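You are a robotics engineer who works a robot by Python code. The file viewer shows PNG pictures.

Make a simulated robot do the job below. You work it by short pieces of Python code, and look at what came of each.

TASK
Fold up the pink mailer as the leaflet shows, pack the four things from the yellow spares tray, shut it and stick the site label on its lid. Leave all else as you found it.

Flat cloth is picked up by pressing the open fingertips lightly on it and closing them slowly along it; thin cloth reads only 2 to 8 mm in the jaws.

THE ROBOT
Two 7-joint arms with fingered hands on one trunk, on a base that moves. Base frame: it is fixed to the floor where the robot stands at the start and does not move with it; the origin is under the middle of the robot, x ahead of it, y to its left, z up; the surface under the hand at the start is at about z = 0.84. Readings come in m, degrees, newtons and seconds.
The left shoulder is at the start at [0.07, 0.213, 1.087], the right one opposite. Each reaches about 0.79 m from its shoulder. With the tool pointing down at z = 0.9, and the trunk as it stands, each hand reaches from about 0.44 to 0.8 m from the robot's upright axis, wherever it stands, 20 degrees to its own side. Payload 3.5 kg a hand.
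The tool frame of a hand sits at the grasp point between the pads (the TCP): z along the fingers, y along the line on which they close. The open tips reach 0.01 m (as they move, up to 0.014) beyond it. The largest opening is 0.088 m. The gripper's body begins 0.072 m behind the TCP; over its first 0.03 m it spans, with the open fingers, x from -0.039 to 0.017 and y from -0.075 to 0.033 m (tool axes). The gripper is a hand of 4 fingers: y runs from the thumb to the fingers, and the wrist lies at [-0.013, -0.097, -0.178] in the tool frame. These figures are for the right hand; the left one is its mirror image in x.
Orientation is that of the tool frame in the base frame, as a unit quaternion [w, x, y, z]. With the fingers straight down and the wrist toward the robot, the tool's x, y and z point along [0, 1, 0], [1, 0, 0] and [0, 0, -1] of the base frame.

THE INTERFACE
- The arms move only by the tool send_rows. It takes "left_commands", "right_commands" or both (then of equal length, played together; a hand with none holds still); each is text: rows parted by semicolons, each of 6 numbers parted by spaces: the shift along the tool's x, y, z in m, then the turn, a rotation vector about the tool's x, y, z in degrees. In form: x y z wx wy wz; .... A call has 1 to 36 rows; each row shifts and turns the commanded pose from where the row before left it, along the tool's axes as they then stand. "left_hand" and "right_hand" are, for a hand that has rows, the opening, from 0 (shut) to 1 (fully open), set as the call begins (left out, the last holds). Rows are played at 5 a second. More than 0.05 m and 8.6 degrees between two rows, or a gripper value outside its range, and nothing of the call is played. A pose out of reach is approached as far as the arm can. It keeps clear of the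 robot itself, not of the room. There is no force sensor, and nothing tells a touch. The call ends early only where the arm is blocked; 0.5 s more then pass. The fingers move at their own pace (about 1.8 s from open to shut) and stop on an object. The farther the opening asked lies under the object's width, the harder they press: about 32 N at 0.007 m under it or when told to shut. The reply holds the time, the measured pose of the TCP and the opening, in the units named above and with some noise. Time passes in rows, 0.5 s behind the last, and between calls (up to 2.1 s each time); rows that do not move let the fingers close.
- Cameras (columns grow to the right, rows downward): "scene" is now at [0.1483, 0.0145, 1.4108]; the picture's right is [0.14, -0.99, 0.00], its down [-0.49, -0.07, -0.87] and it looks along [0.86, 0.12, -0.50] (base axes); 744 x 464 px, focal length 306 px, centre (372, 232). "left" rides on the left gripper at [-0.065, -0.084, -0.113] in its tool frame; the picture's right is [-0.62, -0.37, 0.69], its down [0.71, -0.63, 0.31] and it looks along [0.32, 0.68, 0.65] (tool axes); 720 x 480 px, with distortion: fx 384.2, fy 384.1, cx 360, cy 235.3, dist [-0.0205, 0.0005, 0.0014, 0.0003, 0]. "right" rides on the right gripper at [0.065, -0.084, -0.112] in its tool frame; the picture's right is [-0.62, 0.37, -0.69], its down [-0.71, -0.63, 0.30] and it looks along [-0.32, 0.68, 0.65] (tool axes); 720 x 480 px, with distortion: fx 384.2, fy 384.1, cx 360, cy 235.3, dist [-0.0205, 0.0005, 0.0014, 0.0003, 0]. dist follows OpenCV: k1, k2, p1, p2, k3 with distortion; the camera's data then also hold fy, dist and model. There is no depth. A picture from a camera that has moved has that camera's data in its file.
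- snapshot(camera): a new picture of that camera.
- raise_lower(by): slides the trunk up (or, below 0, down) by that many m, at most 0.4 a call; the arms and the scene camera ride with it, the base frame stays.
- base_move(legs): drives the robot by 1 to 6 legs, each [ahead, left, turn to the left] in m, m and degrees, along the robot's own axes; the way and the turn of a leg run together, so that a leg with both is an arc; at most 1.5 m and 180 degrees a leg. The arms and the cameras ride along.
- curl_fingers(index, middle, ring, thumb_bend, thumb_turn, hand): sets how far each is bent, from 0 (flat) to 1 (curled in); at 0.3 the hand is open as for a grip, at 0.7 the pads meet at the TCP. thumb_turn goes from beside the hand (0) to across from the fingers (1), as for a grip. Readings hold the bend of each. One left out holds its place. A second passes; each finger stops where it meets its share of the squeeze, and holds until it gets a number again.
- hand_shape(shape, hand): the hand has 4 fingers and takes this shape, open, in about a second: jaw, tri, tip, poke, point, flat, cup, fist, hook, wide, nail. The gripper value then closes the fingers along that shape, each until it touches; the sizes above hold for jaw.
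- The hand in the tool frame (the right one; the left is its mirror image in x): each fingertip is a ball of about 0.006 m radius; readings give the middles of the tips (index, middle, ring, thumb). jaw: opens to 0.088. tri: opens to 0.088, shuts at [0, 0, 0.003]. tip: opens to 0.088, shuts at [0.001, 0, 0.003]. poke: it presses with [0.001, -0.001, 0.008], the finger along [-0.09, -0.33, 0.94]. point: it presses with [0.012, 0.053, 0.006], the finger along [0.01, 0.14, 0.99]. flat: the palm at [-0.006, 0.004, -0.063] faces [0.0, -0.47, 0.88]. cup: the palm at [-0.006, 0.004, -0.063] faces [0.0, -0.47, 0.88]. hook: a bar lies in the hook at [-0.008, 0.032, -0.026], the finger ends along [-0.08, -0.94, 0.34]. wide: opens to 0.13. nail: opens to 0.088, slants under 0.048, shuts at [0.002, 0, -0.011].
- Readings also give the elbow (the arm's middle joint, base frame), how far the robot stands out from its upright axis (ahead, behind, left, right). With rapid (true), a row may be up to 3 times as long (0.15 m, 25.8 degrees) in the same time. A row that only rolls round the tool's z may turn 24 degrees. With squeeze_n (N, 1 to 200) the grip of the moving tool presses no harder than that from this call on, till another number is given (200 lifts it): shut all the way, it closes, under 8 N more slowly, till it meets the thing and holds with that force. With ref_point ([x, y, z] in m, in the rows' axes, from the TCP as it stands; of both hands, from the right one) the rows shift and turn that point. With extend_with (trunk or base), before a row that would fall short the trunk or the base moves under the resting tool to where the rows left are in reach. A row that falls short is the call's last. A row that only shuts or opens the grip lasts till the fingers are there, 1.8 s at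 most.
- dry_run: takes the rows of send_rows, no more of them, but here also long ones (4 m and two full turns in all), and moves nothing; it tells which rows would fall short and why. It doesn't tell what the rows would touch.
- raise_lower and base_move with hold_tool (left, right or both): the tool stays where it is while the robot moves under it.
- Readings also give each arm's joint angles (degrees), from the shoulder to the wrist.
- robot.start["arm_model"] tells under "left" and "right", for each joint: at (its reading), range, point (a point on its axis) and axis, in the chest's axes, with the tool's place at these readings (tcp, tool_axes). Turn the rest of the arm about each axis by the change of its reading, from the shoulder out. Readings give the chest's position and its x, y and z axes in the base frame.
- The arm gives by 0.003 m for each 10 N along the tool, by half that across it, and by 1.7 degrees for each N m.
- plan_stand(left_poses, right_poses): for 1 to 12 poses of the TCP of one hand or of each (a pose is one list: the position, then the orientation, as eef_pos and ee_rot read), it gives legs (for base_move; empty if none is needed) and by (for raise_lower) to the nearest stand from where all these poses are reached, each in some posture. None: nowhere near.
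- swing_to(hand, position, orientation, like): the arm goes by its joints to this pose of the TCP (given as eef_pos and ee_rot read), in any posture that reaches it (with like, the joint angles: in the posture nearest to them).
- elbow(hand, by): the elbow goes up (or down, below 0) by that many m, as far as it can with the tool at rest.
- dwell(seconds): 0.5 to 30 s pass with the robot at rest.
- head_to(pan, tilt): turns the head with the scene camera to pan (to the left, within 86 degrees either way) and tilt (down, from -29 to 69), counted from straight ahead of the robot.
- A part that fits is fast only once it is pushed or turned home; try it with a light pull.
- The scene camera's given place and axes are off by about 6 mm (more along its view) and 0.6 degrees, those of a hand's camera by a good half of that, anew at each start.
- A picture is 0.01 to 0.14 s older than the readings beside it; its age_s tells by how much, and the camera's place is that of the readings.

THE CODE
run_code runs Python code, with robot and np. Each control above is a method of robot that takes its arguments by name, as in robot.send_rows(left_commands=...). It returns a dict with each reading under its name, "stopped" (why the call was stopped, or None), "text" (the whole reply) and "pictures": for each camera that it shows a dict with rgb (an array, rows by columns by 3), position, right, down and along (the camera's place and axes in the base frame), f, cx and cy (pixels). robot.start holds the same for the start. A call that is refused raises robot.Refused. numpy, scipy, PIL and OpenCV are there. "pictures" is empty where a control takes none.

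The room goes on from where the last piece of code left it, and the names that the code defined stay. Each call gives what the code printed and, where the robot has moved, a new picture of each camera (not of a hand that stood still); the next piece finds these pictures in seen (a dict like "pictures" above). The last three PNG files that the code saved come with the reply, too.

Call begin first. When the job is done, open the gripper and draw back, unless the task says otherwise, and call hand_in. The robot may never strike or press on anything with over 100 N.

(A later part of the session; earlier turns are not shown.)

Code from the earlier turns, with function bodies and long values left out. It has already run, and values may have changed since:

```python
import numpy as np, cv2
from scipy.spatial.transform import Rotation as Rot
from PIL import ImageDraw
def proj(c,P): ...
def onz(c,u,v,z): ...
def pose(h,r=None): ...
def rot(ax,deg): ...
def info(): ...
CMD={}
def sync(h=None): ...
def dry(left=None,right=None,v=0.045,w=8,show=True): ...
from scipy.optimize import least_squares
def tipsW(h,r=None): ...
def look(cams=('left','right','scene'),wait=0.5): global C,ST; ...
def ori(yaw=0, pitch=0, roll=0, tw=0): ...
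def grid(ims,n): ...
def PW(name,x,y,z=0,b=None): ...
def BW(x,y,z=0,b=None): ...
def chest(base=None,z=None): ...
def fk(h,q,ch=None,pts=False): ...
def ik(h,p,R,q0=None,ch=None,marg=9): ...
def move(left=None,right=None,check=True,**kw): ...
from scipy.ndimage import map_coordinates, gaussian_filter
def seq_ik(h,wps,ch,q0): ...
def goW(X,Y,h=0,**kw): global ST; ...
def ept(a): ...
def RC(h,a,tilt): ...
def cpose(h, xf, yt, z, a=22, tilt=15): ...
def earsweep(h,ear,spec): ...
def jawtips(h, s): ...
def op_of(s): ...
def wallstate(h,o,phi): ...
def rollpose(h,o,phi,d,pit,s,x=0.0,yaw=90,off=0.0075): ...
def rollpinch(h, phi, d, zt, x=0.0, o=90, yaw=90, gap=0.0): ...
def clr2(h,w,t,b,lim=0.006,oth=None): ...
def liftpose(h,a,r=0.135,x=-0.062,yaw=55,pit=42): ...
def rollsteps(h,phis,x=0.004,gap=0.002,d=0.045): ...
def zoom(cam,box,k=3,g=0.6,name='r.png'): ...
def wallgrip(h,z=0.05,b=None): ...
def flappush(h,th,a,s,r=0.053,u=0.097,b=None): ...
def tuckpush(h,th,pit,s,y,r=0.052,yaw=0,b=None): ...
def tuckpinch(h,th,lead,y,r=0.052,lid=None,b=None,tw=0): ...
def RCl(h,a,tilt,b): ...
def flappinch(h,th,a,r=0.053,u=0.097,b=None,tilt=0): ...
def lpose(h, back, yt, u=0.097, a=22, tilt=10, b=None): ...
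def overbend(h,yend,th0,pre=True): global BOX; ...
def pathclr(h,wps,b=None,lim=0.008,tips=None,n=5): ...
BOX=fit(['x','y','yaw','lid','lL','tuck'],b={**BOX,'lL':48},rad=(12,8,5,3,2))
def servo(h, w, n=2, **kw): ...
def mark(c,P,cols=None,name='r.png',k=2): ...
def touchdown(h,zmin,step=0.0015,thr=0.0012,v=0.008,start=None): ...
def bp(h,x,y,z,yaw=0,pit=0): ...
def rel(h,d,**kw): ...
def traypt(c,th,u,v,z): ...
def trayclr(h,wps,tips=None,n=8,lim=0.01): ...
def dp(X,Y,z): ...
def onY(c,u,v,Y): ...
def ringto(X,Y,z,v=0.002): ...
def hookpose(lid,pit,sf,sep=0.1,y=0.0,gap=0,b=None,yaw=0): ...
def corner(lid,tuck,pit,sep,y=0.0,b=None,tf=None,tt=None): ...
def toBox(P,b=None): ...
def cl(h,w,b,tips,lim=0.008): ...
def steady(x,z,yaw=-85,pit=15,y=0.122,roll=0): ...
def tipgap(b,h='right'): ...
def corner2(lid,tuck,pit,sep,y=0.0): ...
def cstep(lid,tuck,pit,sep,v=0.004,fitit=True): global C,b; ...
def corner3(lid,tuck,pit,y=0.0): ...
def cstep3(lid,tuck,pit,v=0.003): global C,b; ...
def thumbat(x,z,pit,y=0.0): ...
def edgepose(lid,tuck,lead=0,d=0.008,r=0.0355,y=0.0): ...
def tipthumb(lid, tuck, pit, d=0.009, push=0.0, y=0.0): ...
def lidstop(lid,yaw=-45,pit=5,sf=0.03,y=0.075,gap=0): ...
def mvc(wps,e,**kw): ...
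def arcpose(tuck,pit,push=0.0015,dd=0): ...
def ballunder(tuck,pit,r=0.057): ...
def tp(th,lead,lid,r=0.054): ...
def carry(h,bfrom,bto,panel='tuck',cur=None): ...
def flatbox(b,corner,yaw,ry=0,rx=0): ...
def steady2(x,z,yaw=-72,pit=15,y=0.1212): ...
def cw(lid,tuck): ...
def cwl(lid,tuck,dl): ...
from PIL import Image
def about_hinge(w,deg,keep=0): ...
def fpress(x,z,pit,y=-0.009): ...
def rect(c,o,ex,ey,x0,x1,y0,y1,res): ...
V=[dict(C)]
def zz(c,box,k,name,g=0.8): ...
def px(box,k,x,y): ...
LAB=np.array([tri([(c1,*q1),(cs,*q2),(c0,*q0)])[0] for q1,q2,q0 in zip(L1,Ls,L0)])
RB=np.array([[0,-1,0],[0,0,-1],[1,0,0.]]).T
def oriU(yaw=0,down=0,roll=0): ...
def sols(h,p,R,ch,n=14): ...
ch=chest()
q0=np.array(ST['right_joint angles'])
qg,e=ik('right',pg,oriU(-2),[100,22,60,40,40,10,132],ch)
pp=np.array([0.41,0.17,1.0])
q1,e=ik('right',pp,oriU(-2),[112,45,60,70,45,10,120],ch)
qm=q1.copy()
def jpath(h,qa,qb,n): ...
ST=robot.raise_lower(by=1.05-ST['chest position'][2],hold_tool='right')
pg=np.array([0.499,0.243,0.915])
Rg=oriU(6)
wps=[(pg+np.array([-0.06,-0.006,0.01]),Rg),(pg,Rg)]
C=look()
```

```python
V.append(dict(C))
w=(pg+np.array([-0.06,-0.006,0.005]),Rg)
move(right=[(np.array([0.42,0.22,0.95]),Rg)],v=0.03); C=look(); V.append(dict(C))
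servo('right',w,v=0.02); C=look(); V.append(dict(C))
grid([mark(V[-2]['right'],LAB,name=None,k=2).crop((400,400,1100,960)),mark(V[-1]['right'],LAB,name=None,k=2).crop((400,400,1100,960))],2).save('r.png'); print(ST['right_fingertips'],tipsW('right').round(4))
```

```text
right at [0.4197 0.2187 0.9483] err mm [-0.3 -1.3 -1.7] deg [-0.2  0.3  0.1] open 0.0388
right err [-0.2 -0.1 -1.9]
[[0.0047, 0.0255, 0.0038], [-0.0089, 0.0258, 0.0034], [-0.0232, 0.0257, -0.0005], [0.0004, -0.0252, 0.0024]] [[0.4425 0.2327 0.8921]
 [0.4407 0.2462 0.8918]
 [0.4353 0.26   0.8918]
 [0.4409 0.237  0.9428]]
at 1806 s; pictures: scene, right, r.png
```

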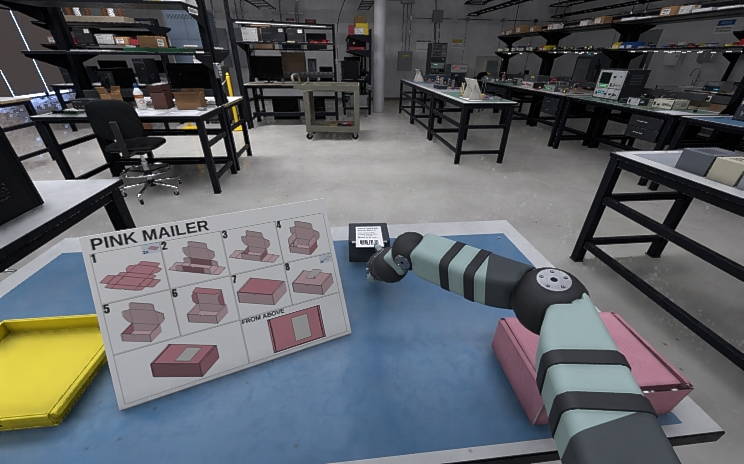

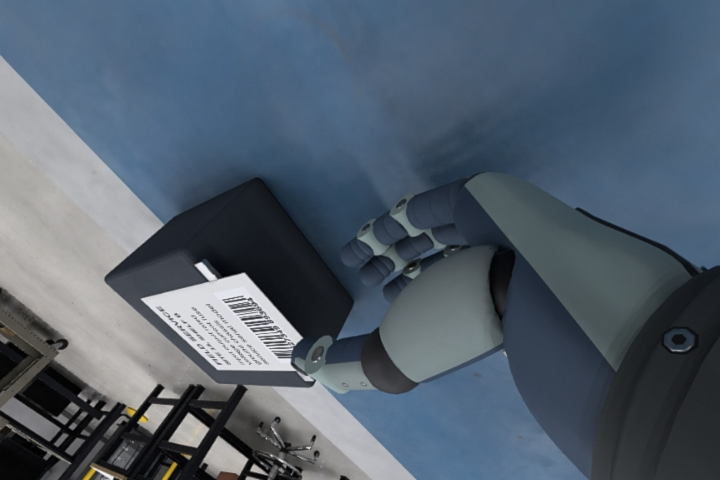

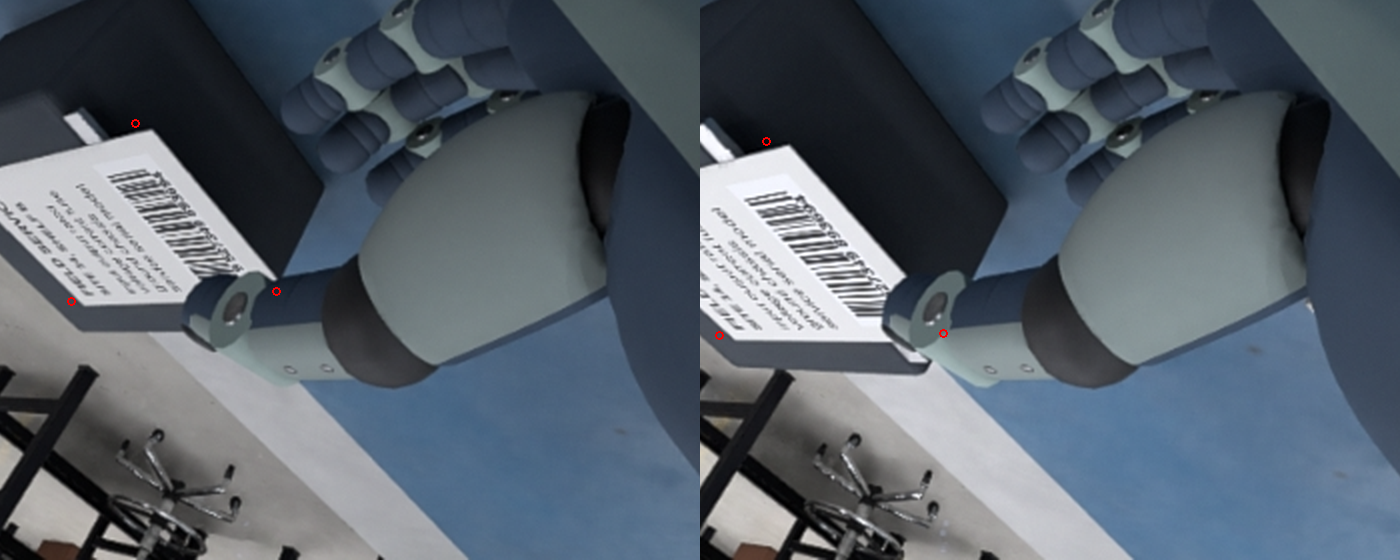

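```python
LL,LWd=0.114,0.078
def labpts(p,R,n=14):
    t=np.linspace(-0.44,0.44,n); P=[];O=[];Tn=[]
    for s in(-1,1):
        for u in t: P.append([s*LL/2,u*LWd,0]);O.append([s,0,0]);Tn.append([0,1,0])
        for u in t: P.append([u*LL,s*LWd/2,0]);O.append([0,s,0]);Tn.append([1,0,0])
    return p+np.array(P)@R.T,np.array(O)@R.T,np.array(Tn)@R.T
def labR(z): return rot('z',z[3])@rot('y',z[4])@rot('x',z[5])
def labcorn(z): return z[:3]+np.array([[-LL/2,LWd/2,0],[-LL/2,-LWd/2,0],[LL/2,-LWd/2,0],[LL/2,LWd/2,0]])@labR(z).T
def fitlab(cams,z0,free=(0,1,2,3),rad=(14,8,4,3),thr=25,prior=0.02):
    z=np.array(z0,float); sc=np.array([.001,.001,.001,.5,.5,.5]); free=list(free)
    for rd in rad:
        P,O,Tn=labpts(z[:3],labR(z)); M=[]
        for c in cams:
            g=gaussian_filter(c['rgb'].astype(np.float32).min(-1),0.7); k=rd*(0.4 if c['name']=='scene' else 1)
            u=proj(c,P); t=proj(c,P+Tn*0.001)-u; t/=np.linalg.norm(t,axis=1)[:,None]; nr=np.stack([-t[:,1],t[:,0]],1); nr*=np.sign(((proj(c,P+O*0.001)-u)*nr).sum(1))[:,None]
            s=np.arange(-k-1.5,k+1.51,0.25); U=u[:,None]+nr[:,None]*s[None,:,None]; A=map_coordinates(g,[U[...,1],U[...,0]],order=1,mode='nearest')
            gr=(A[:,:-8]-A[:,8:])*(A[:,:-8]>0.8*np.percentile(A,95)); j=(gr*(1-0.3*np.abs(s[4:-4])/(k+1))).argmax(1); gm=gr[np.arange(len(u)),j]; ok=gm>thr
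            M.append((c,np.where(ok)[0],(u+nr*s[4:-4][j][:,None])[ok],nr[ok]))
        def f(y):
            zz_=z.copy(); zz_[free]=y*sc[free]; P,_,_=labpts(zz_[:3],labR(zz_))
            return np.concatenate([((proj(c,P[i])-ut)*n).sum(1) for c,i,ut,n in M]+[(y-np.array(z0)[free]/sc[free])*prior])
        s=least_squares(f,z[free]/sc[free],loss='cauchy',f_scale=max(0.6,rd/5)); z[free]=s.x*sc[free]
    print('lab',z.round(4),'n',[len(m[1]) for m in M],'med %.2f'%np.median(np.abs(s.fun))); return z
def showlab(cams,z,name='r.png',k=3):
    ims=[]
    for c in cams:
        u=proj(c,labcorn(z)); x0,y0=np.maximum(u.min(0)-30,0).astype(int); x1,y1=(u.max(0)+30).astype(int); kk=k if c['name']!='scene' else 6
        im=zz(c,(x0,y0,x1,y1),kk,None); d=ImageDraw.Draw(im); q=[tuple((v-[x0,y0]+0.5)*kk) for v in u]; d.line(q+q[:1],fill=(0,255,0)); ims.append(im)
    W_=max(i.width for i in ims); H_=max(i.height for i in ims); o=Image.new('RGB',(W_*len(ims),H_))
    for i,im in enumerate(ims): o.paste(im,(i*W_,0))
    if o.width>1900: o=o.resize((1900,int(o.height*1900/o.width)))
    o.save(name)
cams=[v['right'] for v in V[-3:]]
zl=fitlab(cams,[0.543,0.251,0.915,-2,0,0]); zl2=fitlab(cams,zl,free=range(6),rad=(4,3)); showlab(cams,zl); print(labcorn(zl))
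```

```text
lab [ 0.5409  0.2516  0.9148 -2.1018  0.      0.    ] n [31, 48, 47] med 0.45
lab [ 0.5443  0.2526  0.913  -2.5465 -0.95   -0.2145] n [31, 48, 47] med 0.23
[[0.4854 0.2926 0.9148]
 [0.4826 0.2147 0.9148]
 [0.5965 0.2105 0.9148]
 [0.5993 0.2884 0.9148]]
at 1806 s; pictures: r.png
```

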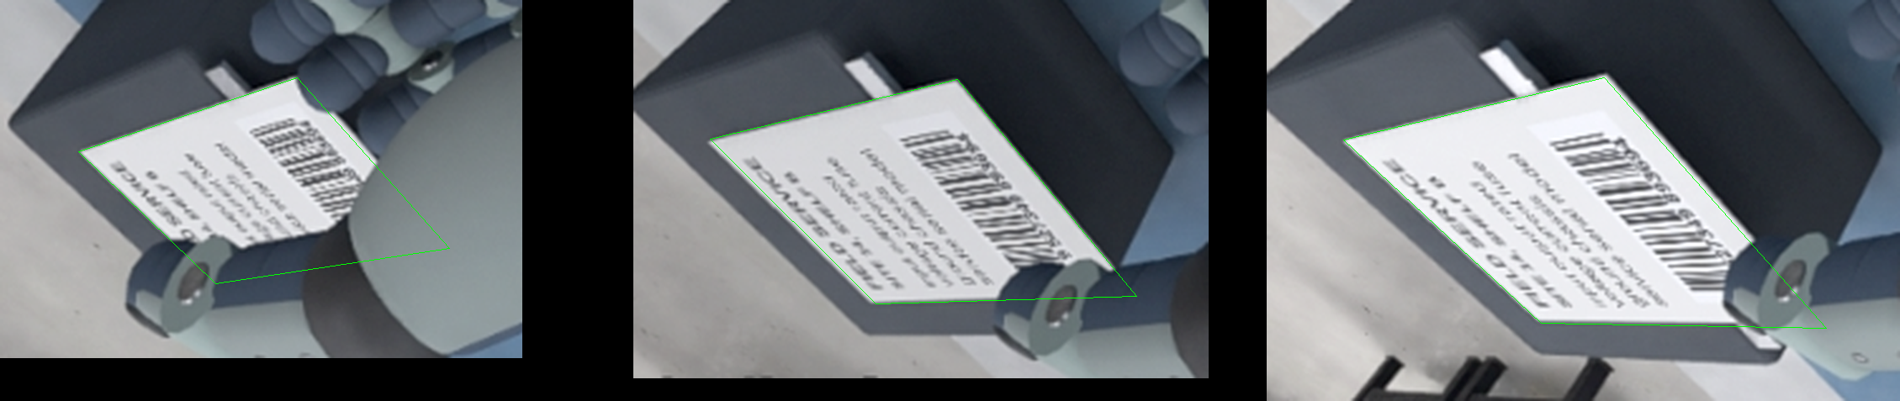

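```python
c=V[-1]['right']; print('bar',[onz(c,*q,0.9125).round(4) for q in ((205,260),(195,264),(219,277))])
pg=np.array([0.496,0.244,0.9145])
servo('right',(pg+np.array([-0.03,-0.003,0]),Rg),v=0.015)
servo('right',(pg,Rg),v=0.012)
move(right=[CMD['right']],rh=0.14,hold=5,quiet=True)
C=look(); V.append(dict(C)); zl=fitlab([C['right']],zl,free=(0,1,3),rad=(8,4,3)); print(tipsW('right').round(4),ST['right_fingertips'])
im=mark(C['right'],list(tipsW('right'))+list(labcorn(zl)),name=None,k=3).crop((500,400,1500,1250)); im.save('r.png')
```

```text
bar [array([0.5045, 0.2023, 0.9125]), array([0.5149, 0.2024, 0.9125]), array([0.5061, 0.214 , 0.9125])]
right err [-0.8 -0.7 -0.3]
right err [-0.   0.2  0.7]
lab [ 0.5409  0.2518  0.9148 -1.9388  0.      0.    ] n [43] med 0.20
[[0.4983 0.2383 0.9034]
 [0.4971 0.2516 0.9037]
 [0.4929 0.2659 0.9022]
 [0.4973 0.2426 0.9288]] [[0.0046, 0.0121, 0.0027], [-0.0087, 0.0118, 0.0029], [-0.0234, 0.0133, 0.0003], [0.0003, -0.0133, 0.0021]]
at 1812 s; pictures: scene, right, r.png
```

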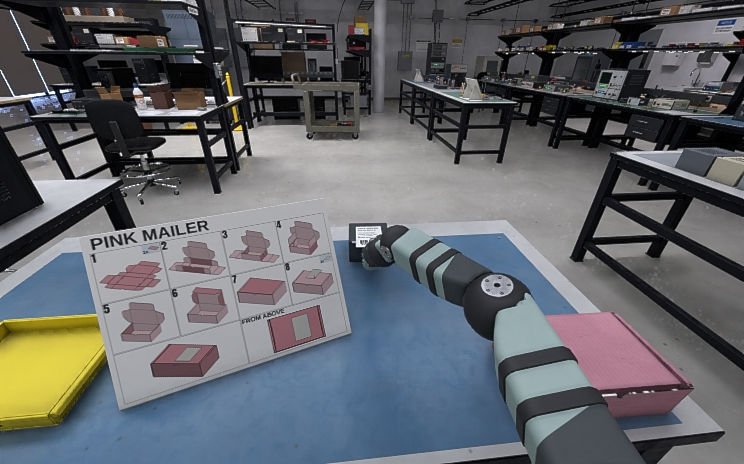

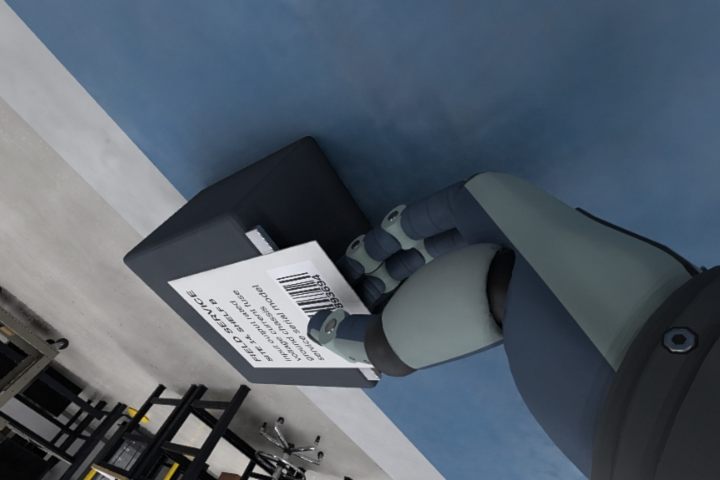

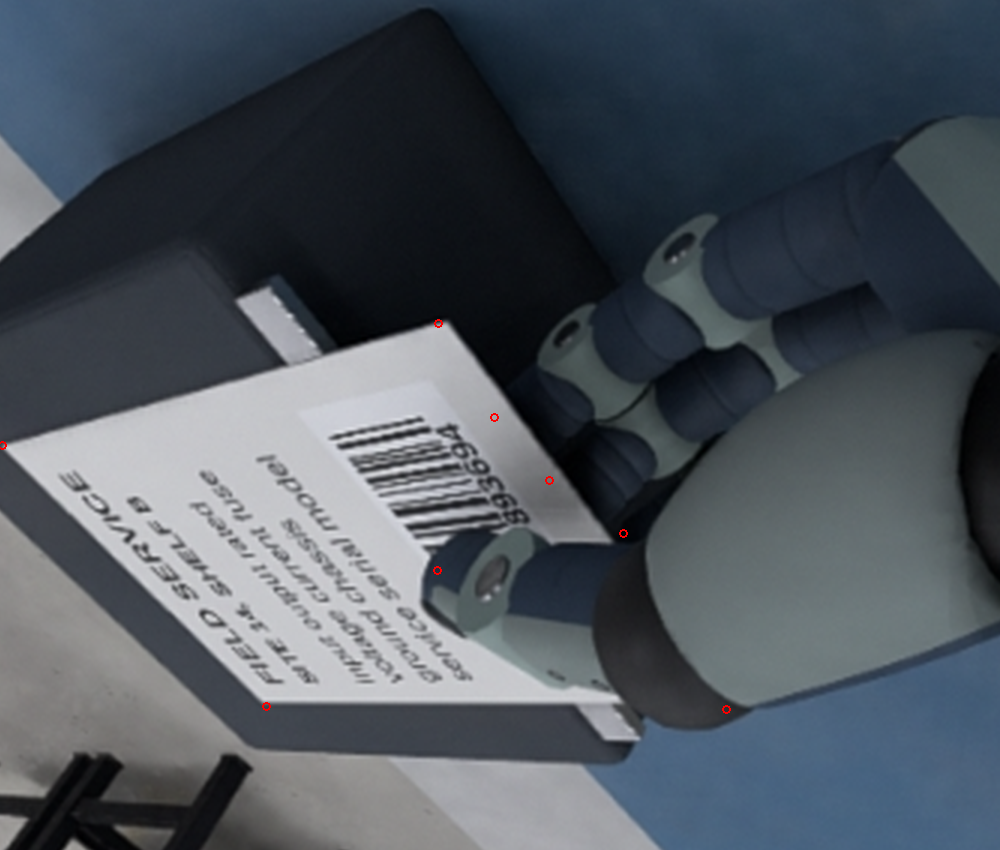

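```python
move(right=[CMD['right']],rh=0.0,hold=8,squeeze_n=12)
C=look(); V.append(dict(C)); zl_=fitlab([C['right']],zl,free=(0,1,3,4),rad=(10,4,3)); print(tipsW('right').round(4),ST['right_fingertips'],ST['right_opening'])
showlab([C['right'],C['scene']],zl_)
```

```text
right at [0.4948 0.2434 0.9137] err mm [ 1.  0. -1.] deg [-0.3  0.3 -0. ] open 0.0
lab [0.5424 0.2535 0.9148 1.7864 0.3947 0.    ] n [30] med 0.09
[[0.4971 0.2384 0.9103]
 [0.4968 0.2526 0.9104]
 [0.4926 0.2665 0.9108]
 [0.497  0.2424 0.9187]] [[0.0052, 0.0033, 0.0018], [-0.009, 0.0031, 0.003], [-0.0232, 0.0027, 0.0003], [0.0012, -0.0051, 0.0021]] 0.0
at 1815 s; pictures: scene, right, r.png
```

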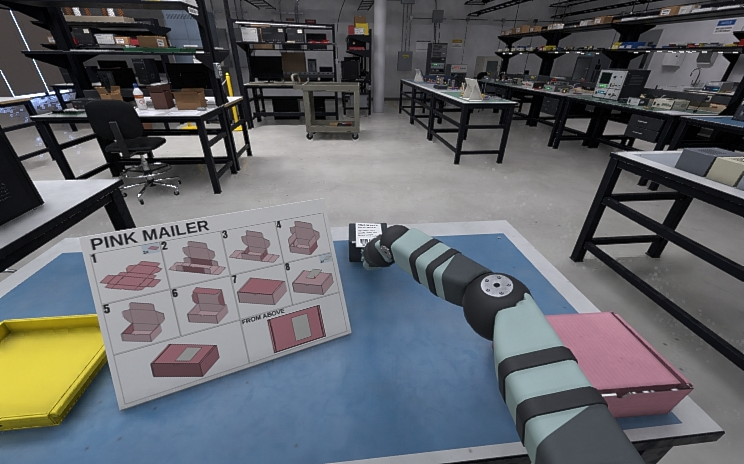

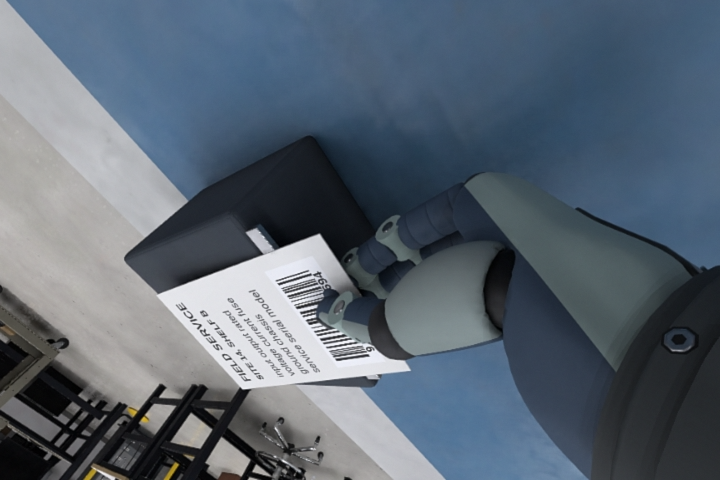

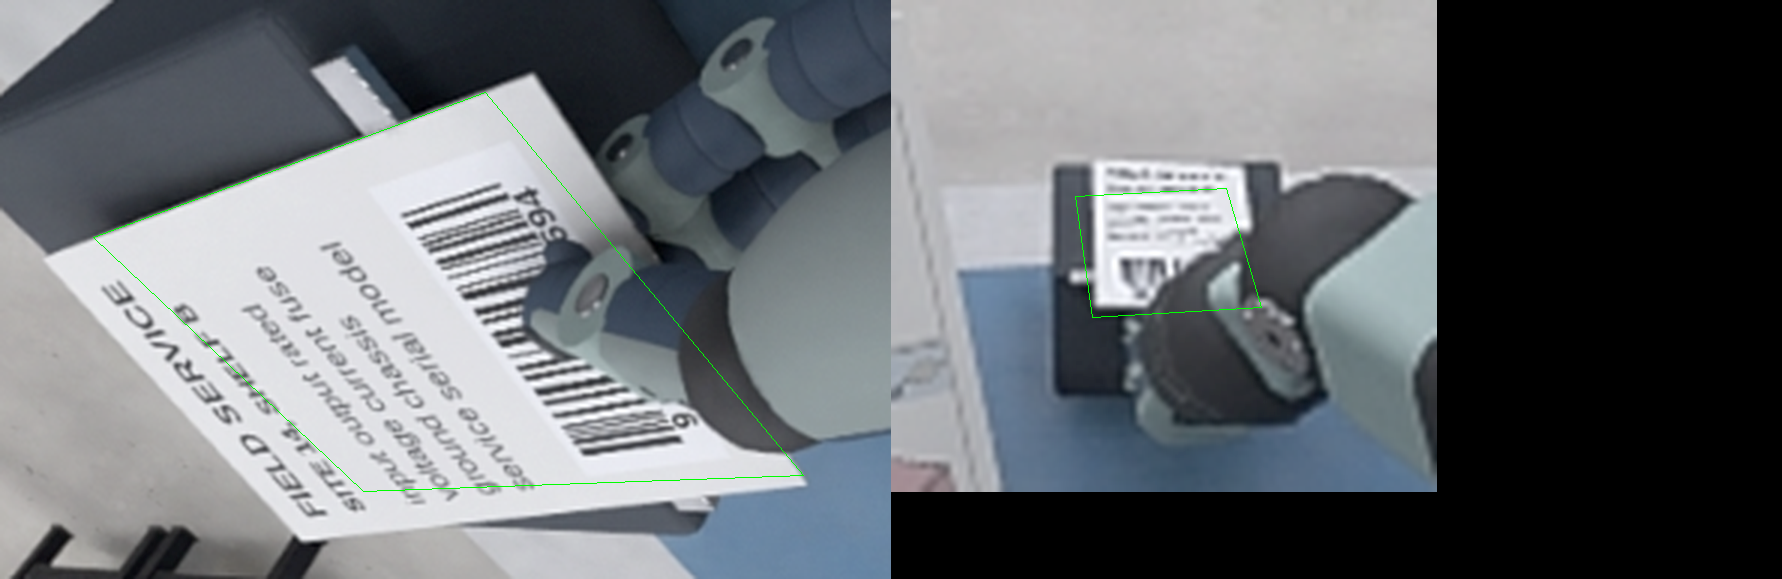

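```python
def labfromcorners(c,uv,z0):
    s=least_squares(lambda z:np.concatenate([(proj(c,labcorn(z))-np.array(uv)).ravel(),(z[:3]-z0[:3])*100]),z0,x_scale=[.001,.001,.001,1,1,1]); print(s.x.round(4),s.fun[:8].round(1)); return s.x
zh=labfromcorners(C['right'],[(411,371),(321,234),(157,294),(242,389)],zl)
zh=fitlab([C['right']],zh,free=range(6),rad=(4,3)); 
def inhand(z,h='right'):
    p,R=pose(h); return R.T@(z[:3]-p),R.T@labR(z)
def lab_at(ih,w):
    p=w[0]+w[1]@ih[0]; e=Rot.from_matrix(w[1]@ih[1]).as_euler('ZYX',degrees=True); return np.array([*p,*e])
IH=inhand(zh); print(IH, ((labcorn(zh)-pose('right')[0])@pose('right')[1]).round(4))
p,R=CMD['right']
move(right=[(p+np.array([-0.004,0,0.02]),R),(p+np.array([-0.06,-0.015,0.05]),R)],v=0.012)
C=look(); zh=fitlab([C['right']],lab_at(IH,pose('right')),free=range(6),rad=(6,4,3)); IH=inhand(zh); print(IH); showlab([C['right'],C['scene']],zh); print(ST['right_fingertips'])
```

```text
[ 0.5405  0.2523  0.92   -2.3239 -7.4727  4.0401] [-0.6 -0.   0.3  0.1 -0.6 -0.5  1.   0.5]
lab [ 0.5404  0.2517  0.9204 -2.0833 -7.4743  3.4363] n [45] med 0.09
(array([-0.0035, -0.0071,  0.0462]), array([[ 0.14  , -0.9891,  0.0454],
       [-0.135 , -0.0645, -0.9888],
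       [ 0.9809,  0.1323, -0.1425]])) [[-0.05   -0.0019 -0.0045]
 [ 0.0271  0.0032 -0.0148]
 [ 0.0431 -0.0122  0.097 ]
 [-0.0341 -0.0173  0.1073]]
right at [0.4349 0.2274 0.9638] err mm [ 1.1 -0.9 -0.9] deg [-0.1  0.3  0.2] open 0.0
lab [ 0.4807  0.2373  0.9677 -0.716  -5.923  12.2038] n [46] med 0.09
(array([-0.005 , -0.0044,  0.0466]), array([[ 0.118 , -0.9725,  0.2008],
       [-0.1084, -0.2136, -0.9709],
       [ 0.9871,  0.0928, -0.1306]]))
[[0.0049, 0.0044, 0.0026], [-0.009, 0.0031, 0.003], [-0.0245, 0.0013, -0.0012], [0.0012, -0.0043, 0.0028]]
at 1818 s; pictures: scene, right, r.png
```

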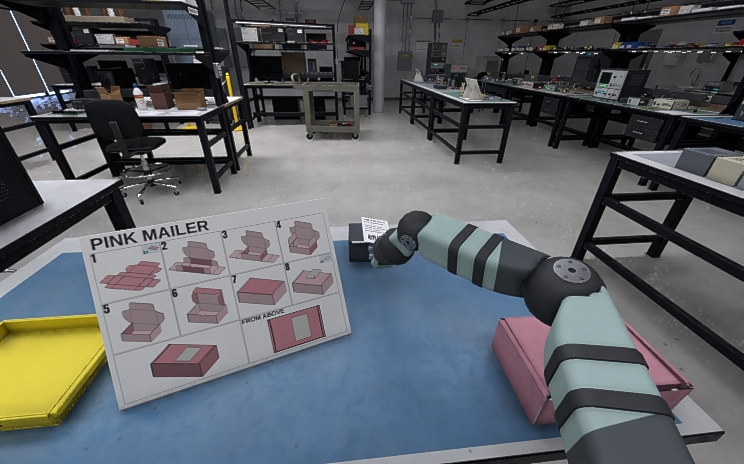

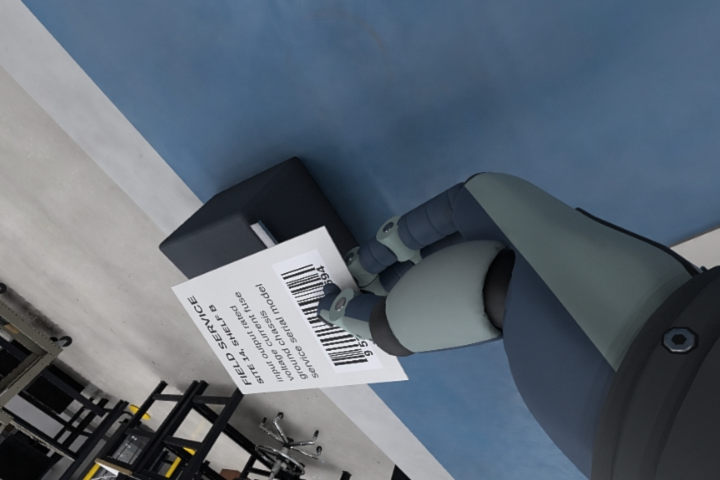

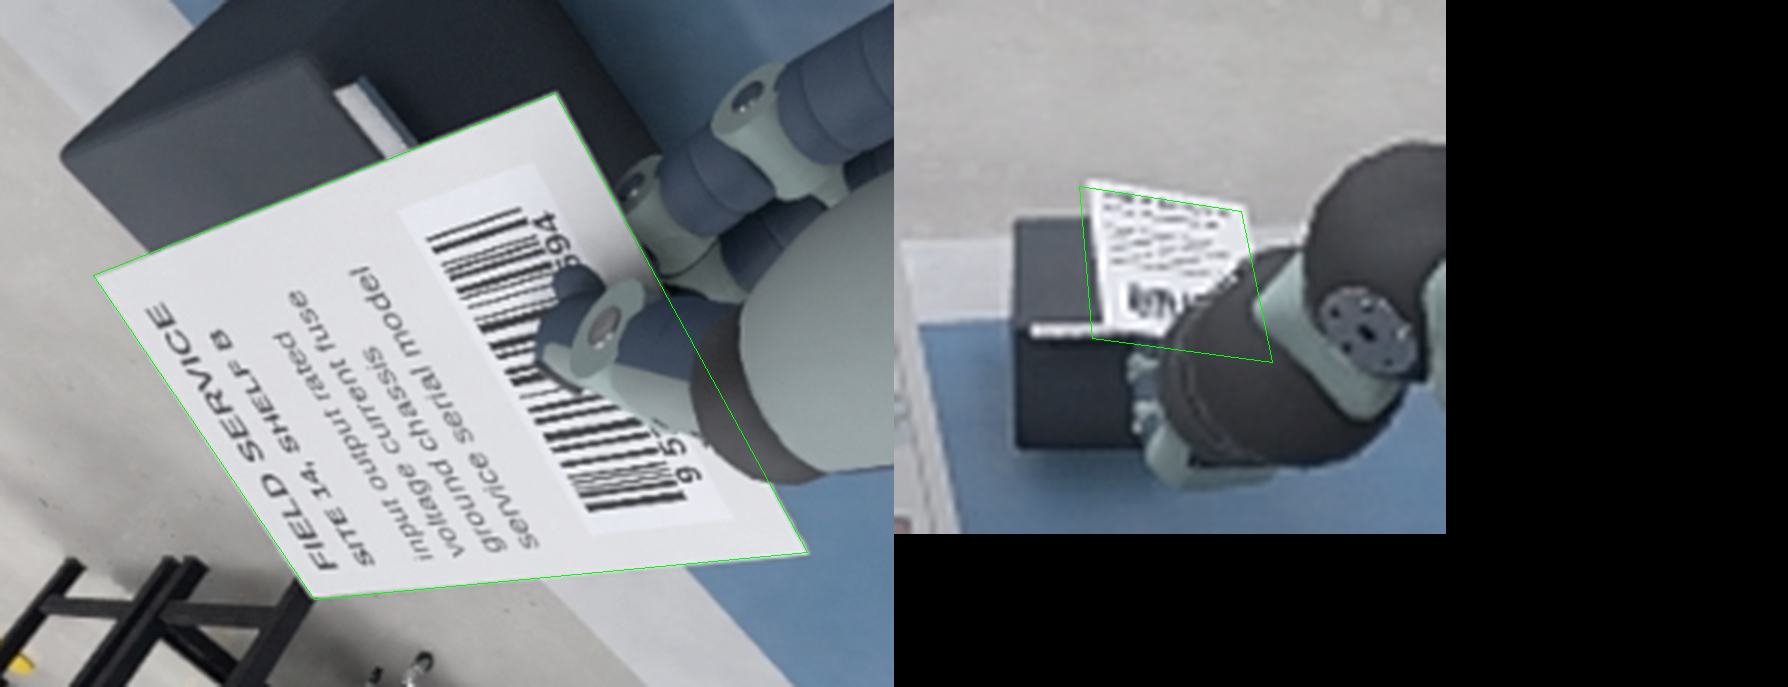

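```python
def relab(show=True):
    global C,zh,IH
    C=look(); zh=fitlab([C['right']],lab_at(IH,pose('right')),free=range(6),rad=(8,4,3)); IH=inhand(zh)
    print(' in hand',IH[0].round(4),Rot.from_matrix(RB@IH[1]).as_euler('ZYX',degrees=True).round(1),ST['right_fingertips'],ST['right_bend'])
    if show: showlab([C['right'],C['scene']],zh)
relab(False); ST=robot.dwell(seconds=1); relab()
```

```text
lab [ 0.4809  0.2373  0.9676 -0.7989 -5.9216 12.2   ] n [45] med 0.02
 in hand [-0.0049 -0.0043  0.0467] [-6.9 -6.2 12.4] [[0.0049, 0.0044, 0.0026], [-0.009, 0.0031, 0.003], [-0.0221, 0.001, 0.0005], [0.0012, -0.0043, 0.0028]] [0.7, 0.71, 0.72, 0.71, 1.0]
lab [ 0.4804  0.2379  0.9679 -0.2603 -6.203  11.9055] n [46] med 0.12
 in hand [-0.0055 -0.0046  0.0463] [-6.5 -6.5 12.1] [[0.0049, 0.0044, 0.0026], [-0.0093, 0.003, 0.0017], [-0.0221, 0.001, 0.0005], [0.0, -0.0046, 0.0012]] [0.7, 0.71, 0.72, 0.7, 1.0]
at 1820 s; pictures: scene, r.png
```

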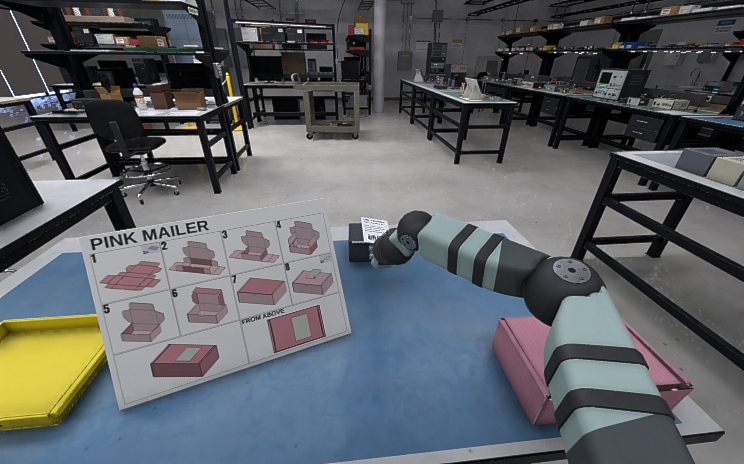

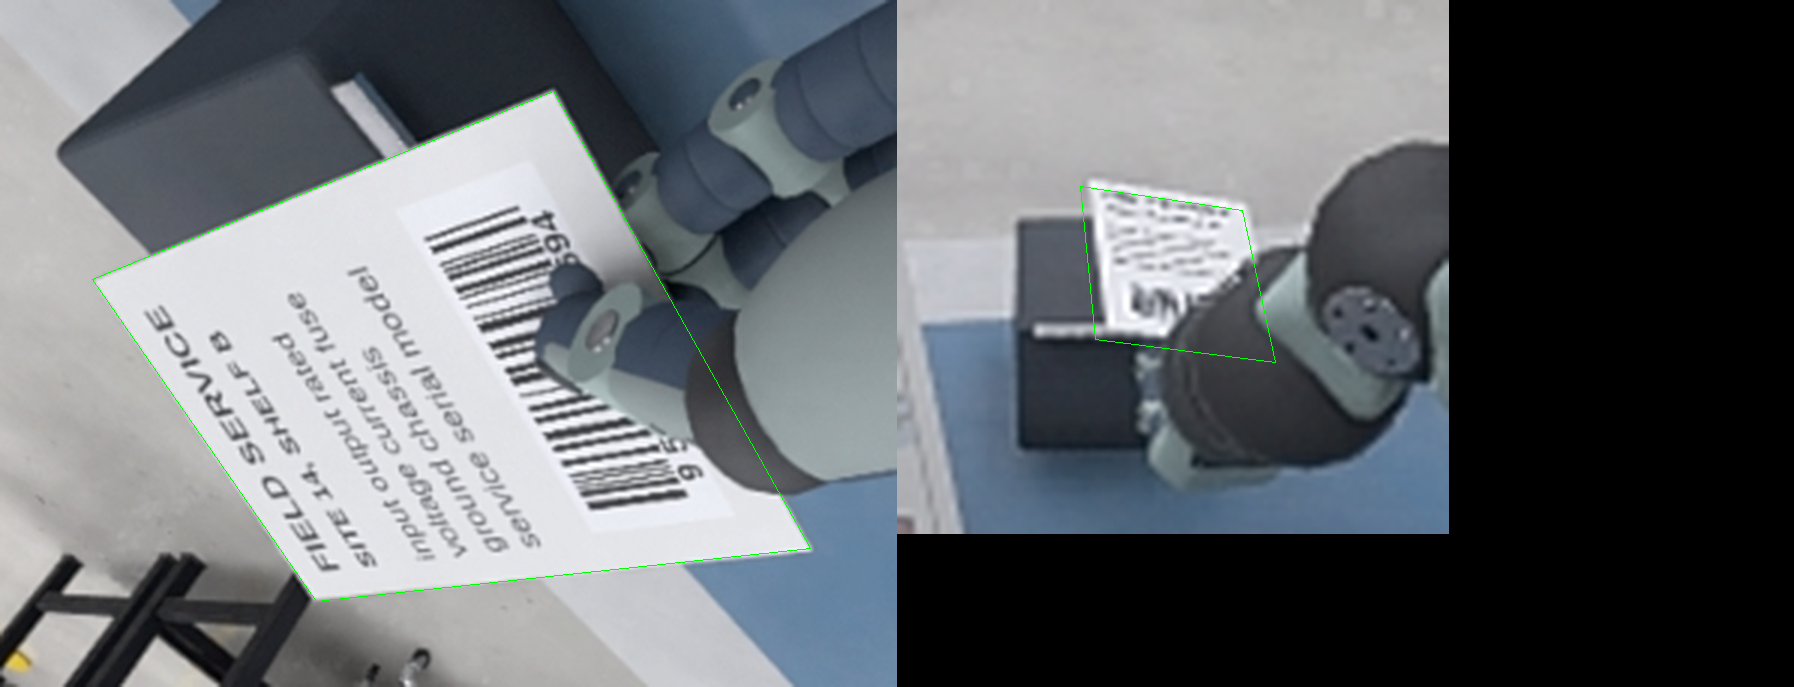

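```python
def placepose(th,dz=0,dx=0,dy=0,dyaw=0,ih=None,bb=None):
    bb=bb or BOX; ih=ih or IH
    far=PW('lid',(0.1565+0.312)/2-LL/2,-0.020,-0.0018,bb)+rot('z',bb['yaw'])@np.array([dx,dy,dz])
    Rl=rot('z',bb['yaw']+dyaw)@rot('y',th); c=far-Rl[:,0]*LL/2; R=Rl@ih[1].T
    return c-R@ih[0],R
print('far',toBox(PW('lid',(0.1565+0.312)/2-LL/2,-0.020,-0.0018,BOX)).round(4),'near',toBox(PW('lid',(0.1565+0.312)/2+LL/2,-0.020,-0.0018,BOX)).round(4))
T=np.array(ST['right_fingertips'])
for th in (15,18,20,22,25):
    w=placepose(th); print(th,toBox(w[0]).round(4),cl('right',w,BOX,T,lim=0.02))
w=placepose(22); wh=placepose(22,dz=0.06)
wl=steady(0.052,0.092,yaw=-88,pit=18,y=-0.02)
for base,z in (((-0.55,-0.0,0),1.17),((-0.50,0.0,0),1.17),((-0.50,-0.05,0),1.12),((-0.46,0.0,-10),1.17),((-0.5,0.05,-10),1.22)):
    ch=chest(base,z); print(base,z)
    for q,e in seq_ik('right',[wh,w],ch,[112,47,76,80,61,27,137]): print('  R',q,e)
    for q,e in seq_ik('left',[wl],ch,[103,37,42,69,-7,-56,-100]): print('  L',q,e)
```

```text
far [ 0.0641 -0.02    0.0787] near [-0.0499 -0.02    0.0743]
15 [-0.0343 -0.0303  0.108 ] {'f0/F': 16, 'f1/F': 8, 'f2/F': 11, 'f0/lid': 20, 'f1/lid': 10, 'f2/lid': 16, 'f0/tuck': 20, 'f1/tuck': 10, 'f2/tuck': 16}
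18 [-0.0326 -0.0303  0.1131] {'f1/F': 14, 'f2/F': 18, 'f1/lid': 17, 'f1/tuck': 17}
20 [-0.0314 -0.0303  0.1165] {'f1/F': 19}
22 [-0.03   -0.0303  0.1198] {}
25 [-0.0277 -0.0303  0.1247] {}
(-0.55, -0.0, 0) 1.17
  R [108.  19.  79.  78.  79.   4. 137.] 0.0
  R [102.  20.  76.  80.  73.   9. 138.] 0.0
  L [ 83.  -8.  55.  12.   0. -56. -92.] 53.4
(-0.5, 0.0, 0) 1.17
  R [112.  24.  78.  96.  80.   4. 149.] 0.0
  R [105.  24.  75.  96.  75.  11. 150.] 0.0
  L [ 83.  -8.  55.  12.  -0. -62. -90.] 18.6
(-0.5, -0.05, 0) 1.12
  R [120.  14.  76.  88.  80.  -5. 152.] 0.0
  R [114.  15.  73.  92.  76.   2. 155.] 0.0
  L [ 88.  -4.  55.  12.  -0. -71. -89.] 6.9
(-0.46, 0.0, -10) 1.17
  R [111.  13.  81.  95.  80.   4. 150.] 0.0
  R [104.  13.  77.  96.  75.  11. 151.] 0.0
  L [ 96.  20.  51.  59.  -3. -42. -88.] 0.0
(-0.5, 0.05, -10) 1.22
  R [104.  18.  77.  87.  73.   9. 137.] 0.0
  R [ 97.  18.  74.  86.  67.  14. 136.] 0.0
  L [ 78.  -2.  57.  12.   0. -58. -92.] 8.7
at 1820 s; pictures: none, as the robot has not moved
```

```python
wh=placepose(15,dz=0.07); Rm=wh[1]
move(right=[(np.array([0.36,0.15,1.02]),oriU(6,8,-5)),(np.array([0.27,0.04,1.03]),Rm)],v=0.02,w=3)
relab(False)
ST=robot.raise_lower(by=1.13-ST['chest position'][2],hold_tool='right'); print(ST['stopped']); sync()
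goW(-0.42,0.13,3,hold_tool='right'); sync(); info()
relab(False)
move(right=[(np.array([0.16,-0.10,1.03]),Rm)],v=0.02,w=3); info()
ST=robot.head_to(pan=0,tilt=45)
relab()
```

```text
right at [0.2701 0.0388 1.0295] err mm [ 0.1 -1.2 -0.5] deg [ 0.3  0.1 -0.1] open 0.0
lab [ 0.3135  0.0471  1.0155 -1.6151 14.4988 -3.1147] n [47] med 0.04
 in hand [-0.0037 -0.0045  0.0464] [-7.8 -6.8  9.3] [[0.0056, 0.0039, 0.0035], [-0.0094, 0.0028, 0.0024], [-0.0221, 0.001, 0.0005], [0.0008, -0.004, 0.0019]] [0.71, 0.71, 0.71, 0.7, 1.0]
None
base None [0.9016, 0.9533, -95.0]
baseW [-0.424   0.1259  2.8   ]
t 1833.7 base [-0.424   0.1259  2.8   ] chest z 1.1282 stopped None
left [-0.1508  0.6557  1.1019] x [-0.55  0.84 -0.  ] y [0.81 0.53 0.26] z [ 0.22  0.14 -0.97] open 0.0856 jaw J [81.3, 120.0, 143.7, 131.3, 84.0, 2.5, -45.1] elb [-0.5   0.6   1.17]
right [0.2695 0.0412 1.03  ] x [ 0.15 -0.98  0.16] y [-0.37 -0.21 -0.91] z [ 0.92  0.08 -0.39] open 0.0 jaw J [121.5, 5.5, 50.9, 64.6, 58.6, -14.2, 143.2] elb [-0.08 -0.07  1.27]
lab [ 0.3136  0.0484  1.0148 -1.5483 16.3427 -1.5748] n [47] med 0.19
 in hand [-0.0029 -0.0039  0.047 ] [-7.3 -5.3 11. ] [[0.0061, 0.0053, 0.0023], [-0.0094, 0.0028, 0.0024], [-0.0229, 0.0, 0.0007], [0.0008, -0.004, 0.0019]] [0.7, 0.71, 0.72, 0.7, 1.0]
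right at [ 0.1577 -0.1     1.0288] err mm [-2.3  0.  -1.2] deg [-0.   0.2 -0.1] open 0.0
t 1836.5 base [-0.424   0.1259  2.8   ] chest z 1.1273 stopped None
left [-0.1504  0.6553  1.1042] x [-0.55  0.84 -0.  ] y [0.81 0.53 0.26] z [ 0.22  0.14 -0.97] open 0.0856 jaw J [81.3, 119.9, 143.5, 131.1, 83.9, 2.6, -45.2] elb [-0.5   0.6   1.17]
right [ 0.1577 -0.1     1.0288] x [ 0.15 -0.98  0.16] y [-0.36 -0.21 -0.91] z [ 0.92  0.08 -0.39] open 0.0 jaw J [137.2, 39.2, 48.7, 108.7, 61.5, -0.6, 145.7] elb [-0.16 -0.24  1.3 ]
lab [ 0.2014 -0.0914  1.0127 -2.1052 16.9565 -1.2895] n [45] med 0.05
 in hand [-0.0038 -0.0015  0.0465] [-7.6 -4.6 11.4] [[0.0048, 0.0046, 0.003], [-0.0094, 0.0028, 0.0024], [-0.0229, 0.0, 0.0007], [0.0008, -0.004, 0.0019]] [0.7, 0.71, 0.72, 0.7, 1.0]
at 1838 s; pictures: scene, right, left, r.png
```

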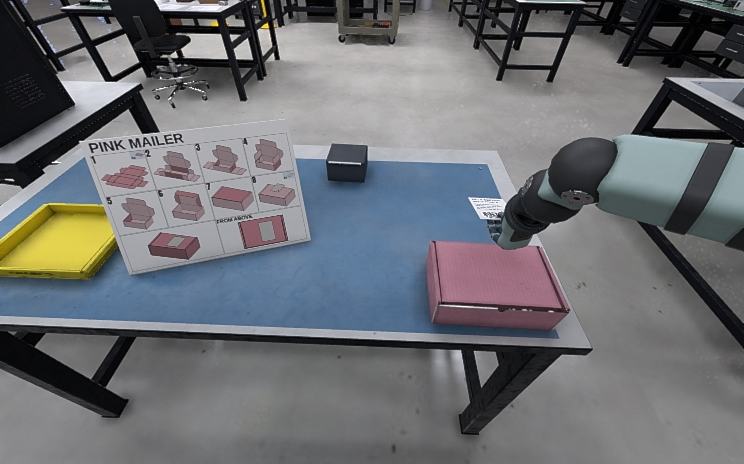

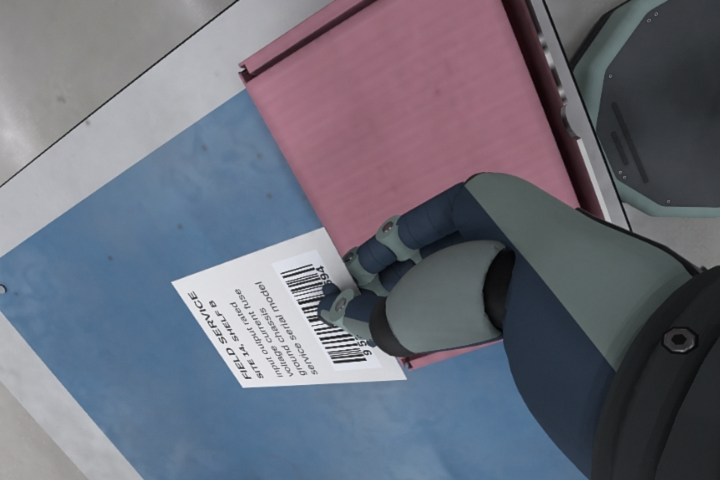

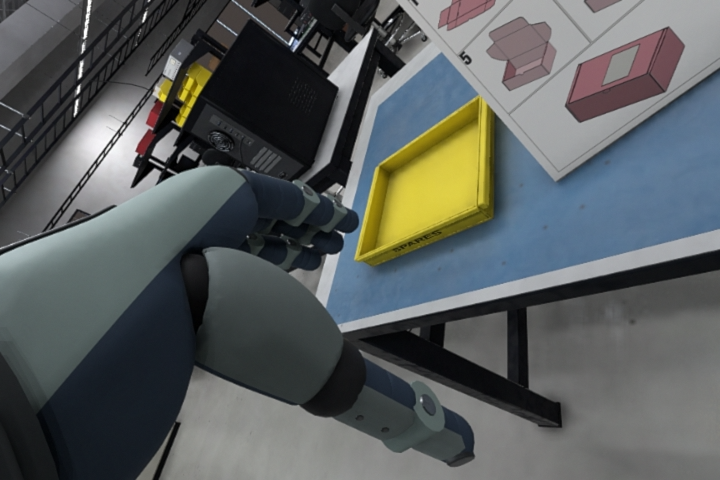

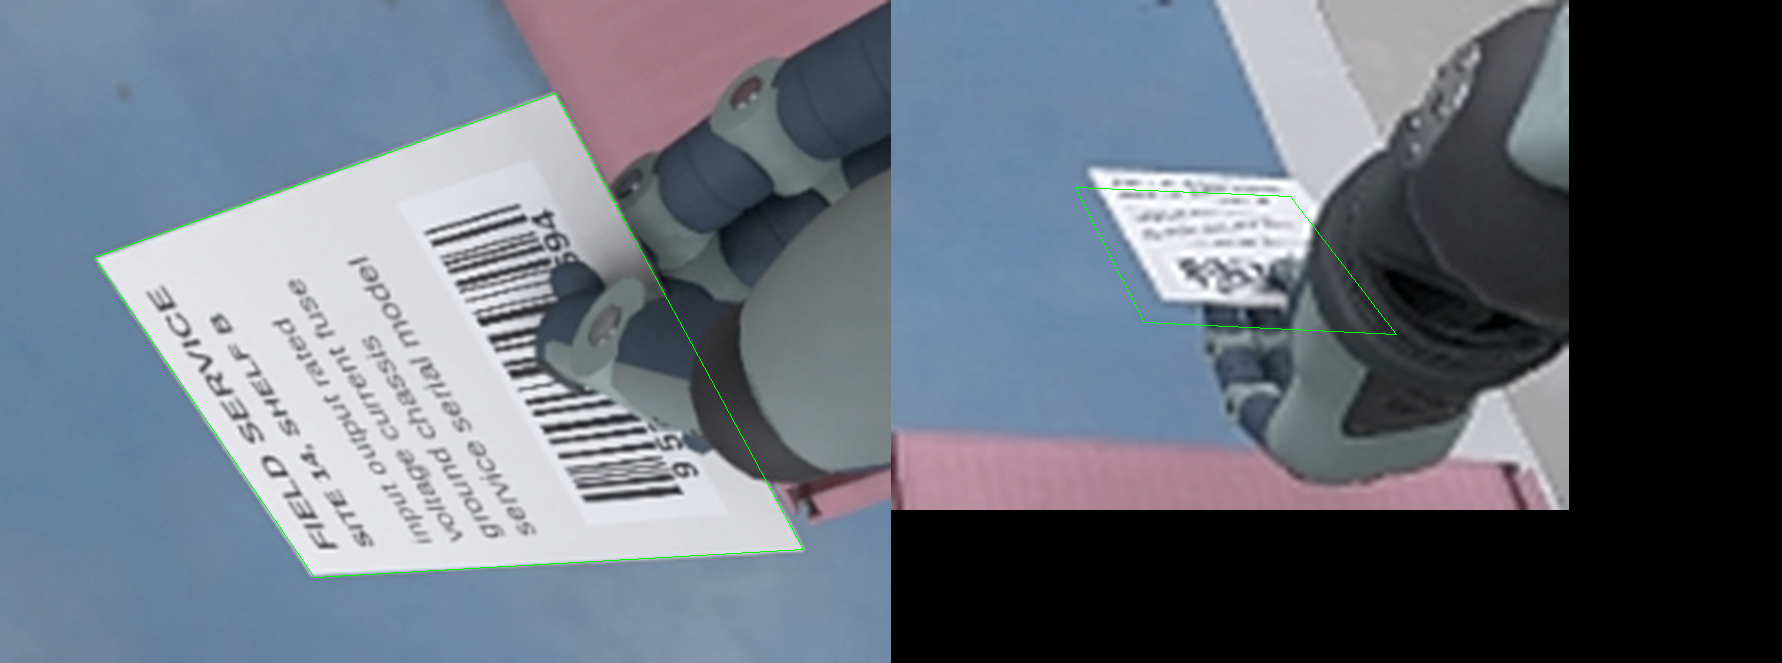

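```python
ST=robot.raise_lower(by=1.17-ST['chest position'][2],hold_tool='right'); print(ST['stopped']); sync()
goW(-0.46,-0.02,-10,hold_tool='right'); sync(); info()
relab(False)
wh=placepose(15,dz=0.05); print(toBox(wh[0]))
move(right=[wh],v=0.02,w=3)
wl=[(np.array([-0.02,0.25,1.12]),ori(-30,15)),(BW(0.0,0.16,0.17),ori(-80,15))]
print(trayclr('left',wl),pathclr('left',wl,lim=0.03)); move(left=wl,v=0.04); info()
ST=robot.head_to(pan=0,tilt=48)
C=look()
```

```text
None
base None [0.7651, 1.0081, -108.1]
baseW [ -0.46    -0.0167 -10.3   ]
t 1846.1 base [ -0.46    -0.0167 -10.3   ] chest z 1.1723 stopped None
left [-0.074   0.4346  1.1445] x [-0.35  0.94 -0.  ] y [0.91 0.33 0.26] z [ 0.25  0.09 -0.97] open 0.0856 jaw J [81.3, 119.9, 143.7, 131.3, 84.1, 2.6, -45.0] elb [-0.43  0.46  1.21]
right [ 0.1588 -0.1027  1.0284] x [ 0.15 -0.98  0.16] y [-0.36 -0.21 -0.91] z [ 0.92  0.08 -0.39] open 0.0 jaw J [119.8, -4.7, 58.0, 75.3, 56.7, -6.6, 151.4] elb [-0.16 -0.24  1.31]
lab [ 0.2019 -0.0934  1.0144 -1.4509 17.3723  1.0637] n [45] med 0.12
 in hand [-0.0048 -0.0049  0.0458] [-7.  -4.1 13.5] [[0.0036, 0.0053, 0.0032], [-0.0094, 0.0028, 0.0024], [-0.0231, -0.0015, 0.0], [0.0001, -0.0042, 0.0016]] [0.7, 0.71, 0.72, 0.71, 1.0]
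[-0.0344 -0.0304  0.1559]
right at [ 0.074  -0.1346  0.9994] err mm [-0.5 -1.8 -1. ] deg [0.1 0.  0.1] open 0.0
{} {}
left at [0.1119 0.0562 1.0141] err mm [ 2.  -1.3 -0.4] deg [0.  0.  0.2] open 0.0856
t 1852.3 base [ -0.46    -0.0167 -10.3   ] chest z 1.1697 stopped None
left [0.1119 0.0562 1.0141] x [0.98 0.18 0.  ] y [ 0.17 -0.95  0.26] z [ 0.05 -0.25 -0.97] open 0.0856 jaw J [86.9, 53.4, 105.3, 87.0, 57.5, -25.8, -116.2] elb [-0.12  0.36  1.17]
right [ 0.0753 -0.135   1.0007] x [ 0.17 -0.97  0.18] y [-0.32 -0.23 -0.92] z [ 0.93  0.1  -0.35] open 0.0 jaw J [123.1, 6.7, 59.4, 107.1, 58.4, 9.4, 165.0] elb [-0.18 -0.29  1.32]
at 1854 s; pictures: scene, right, left
```

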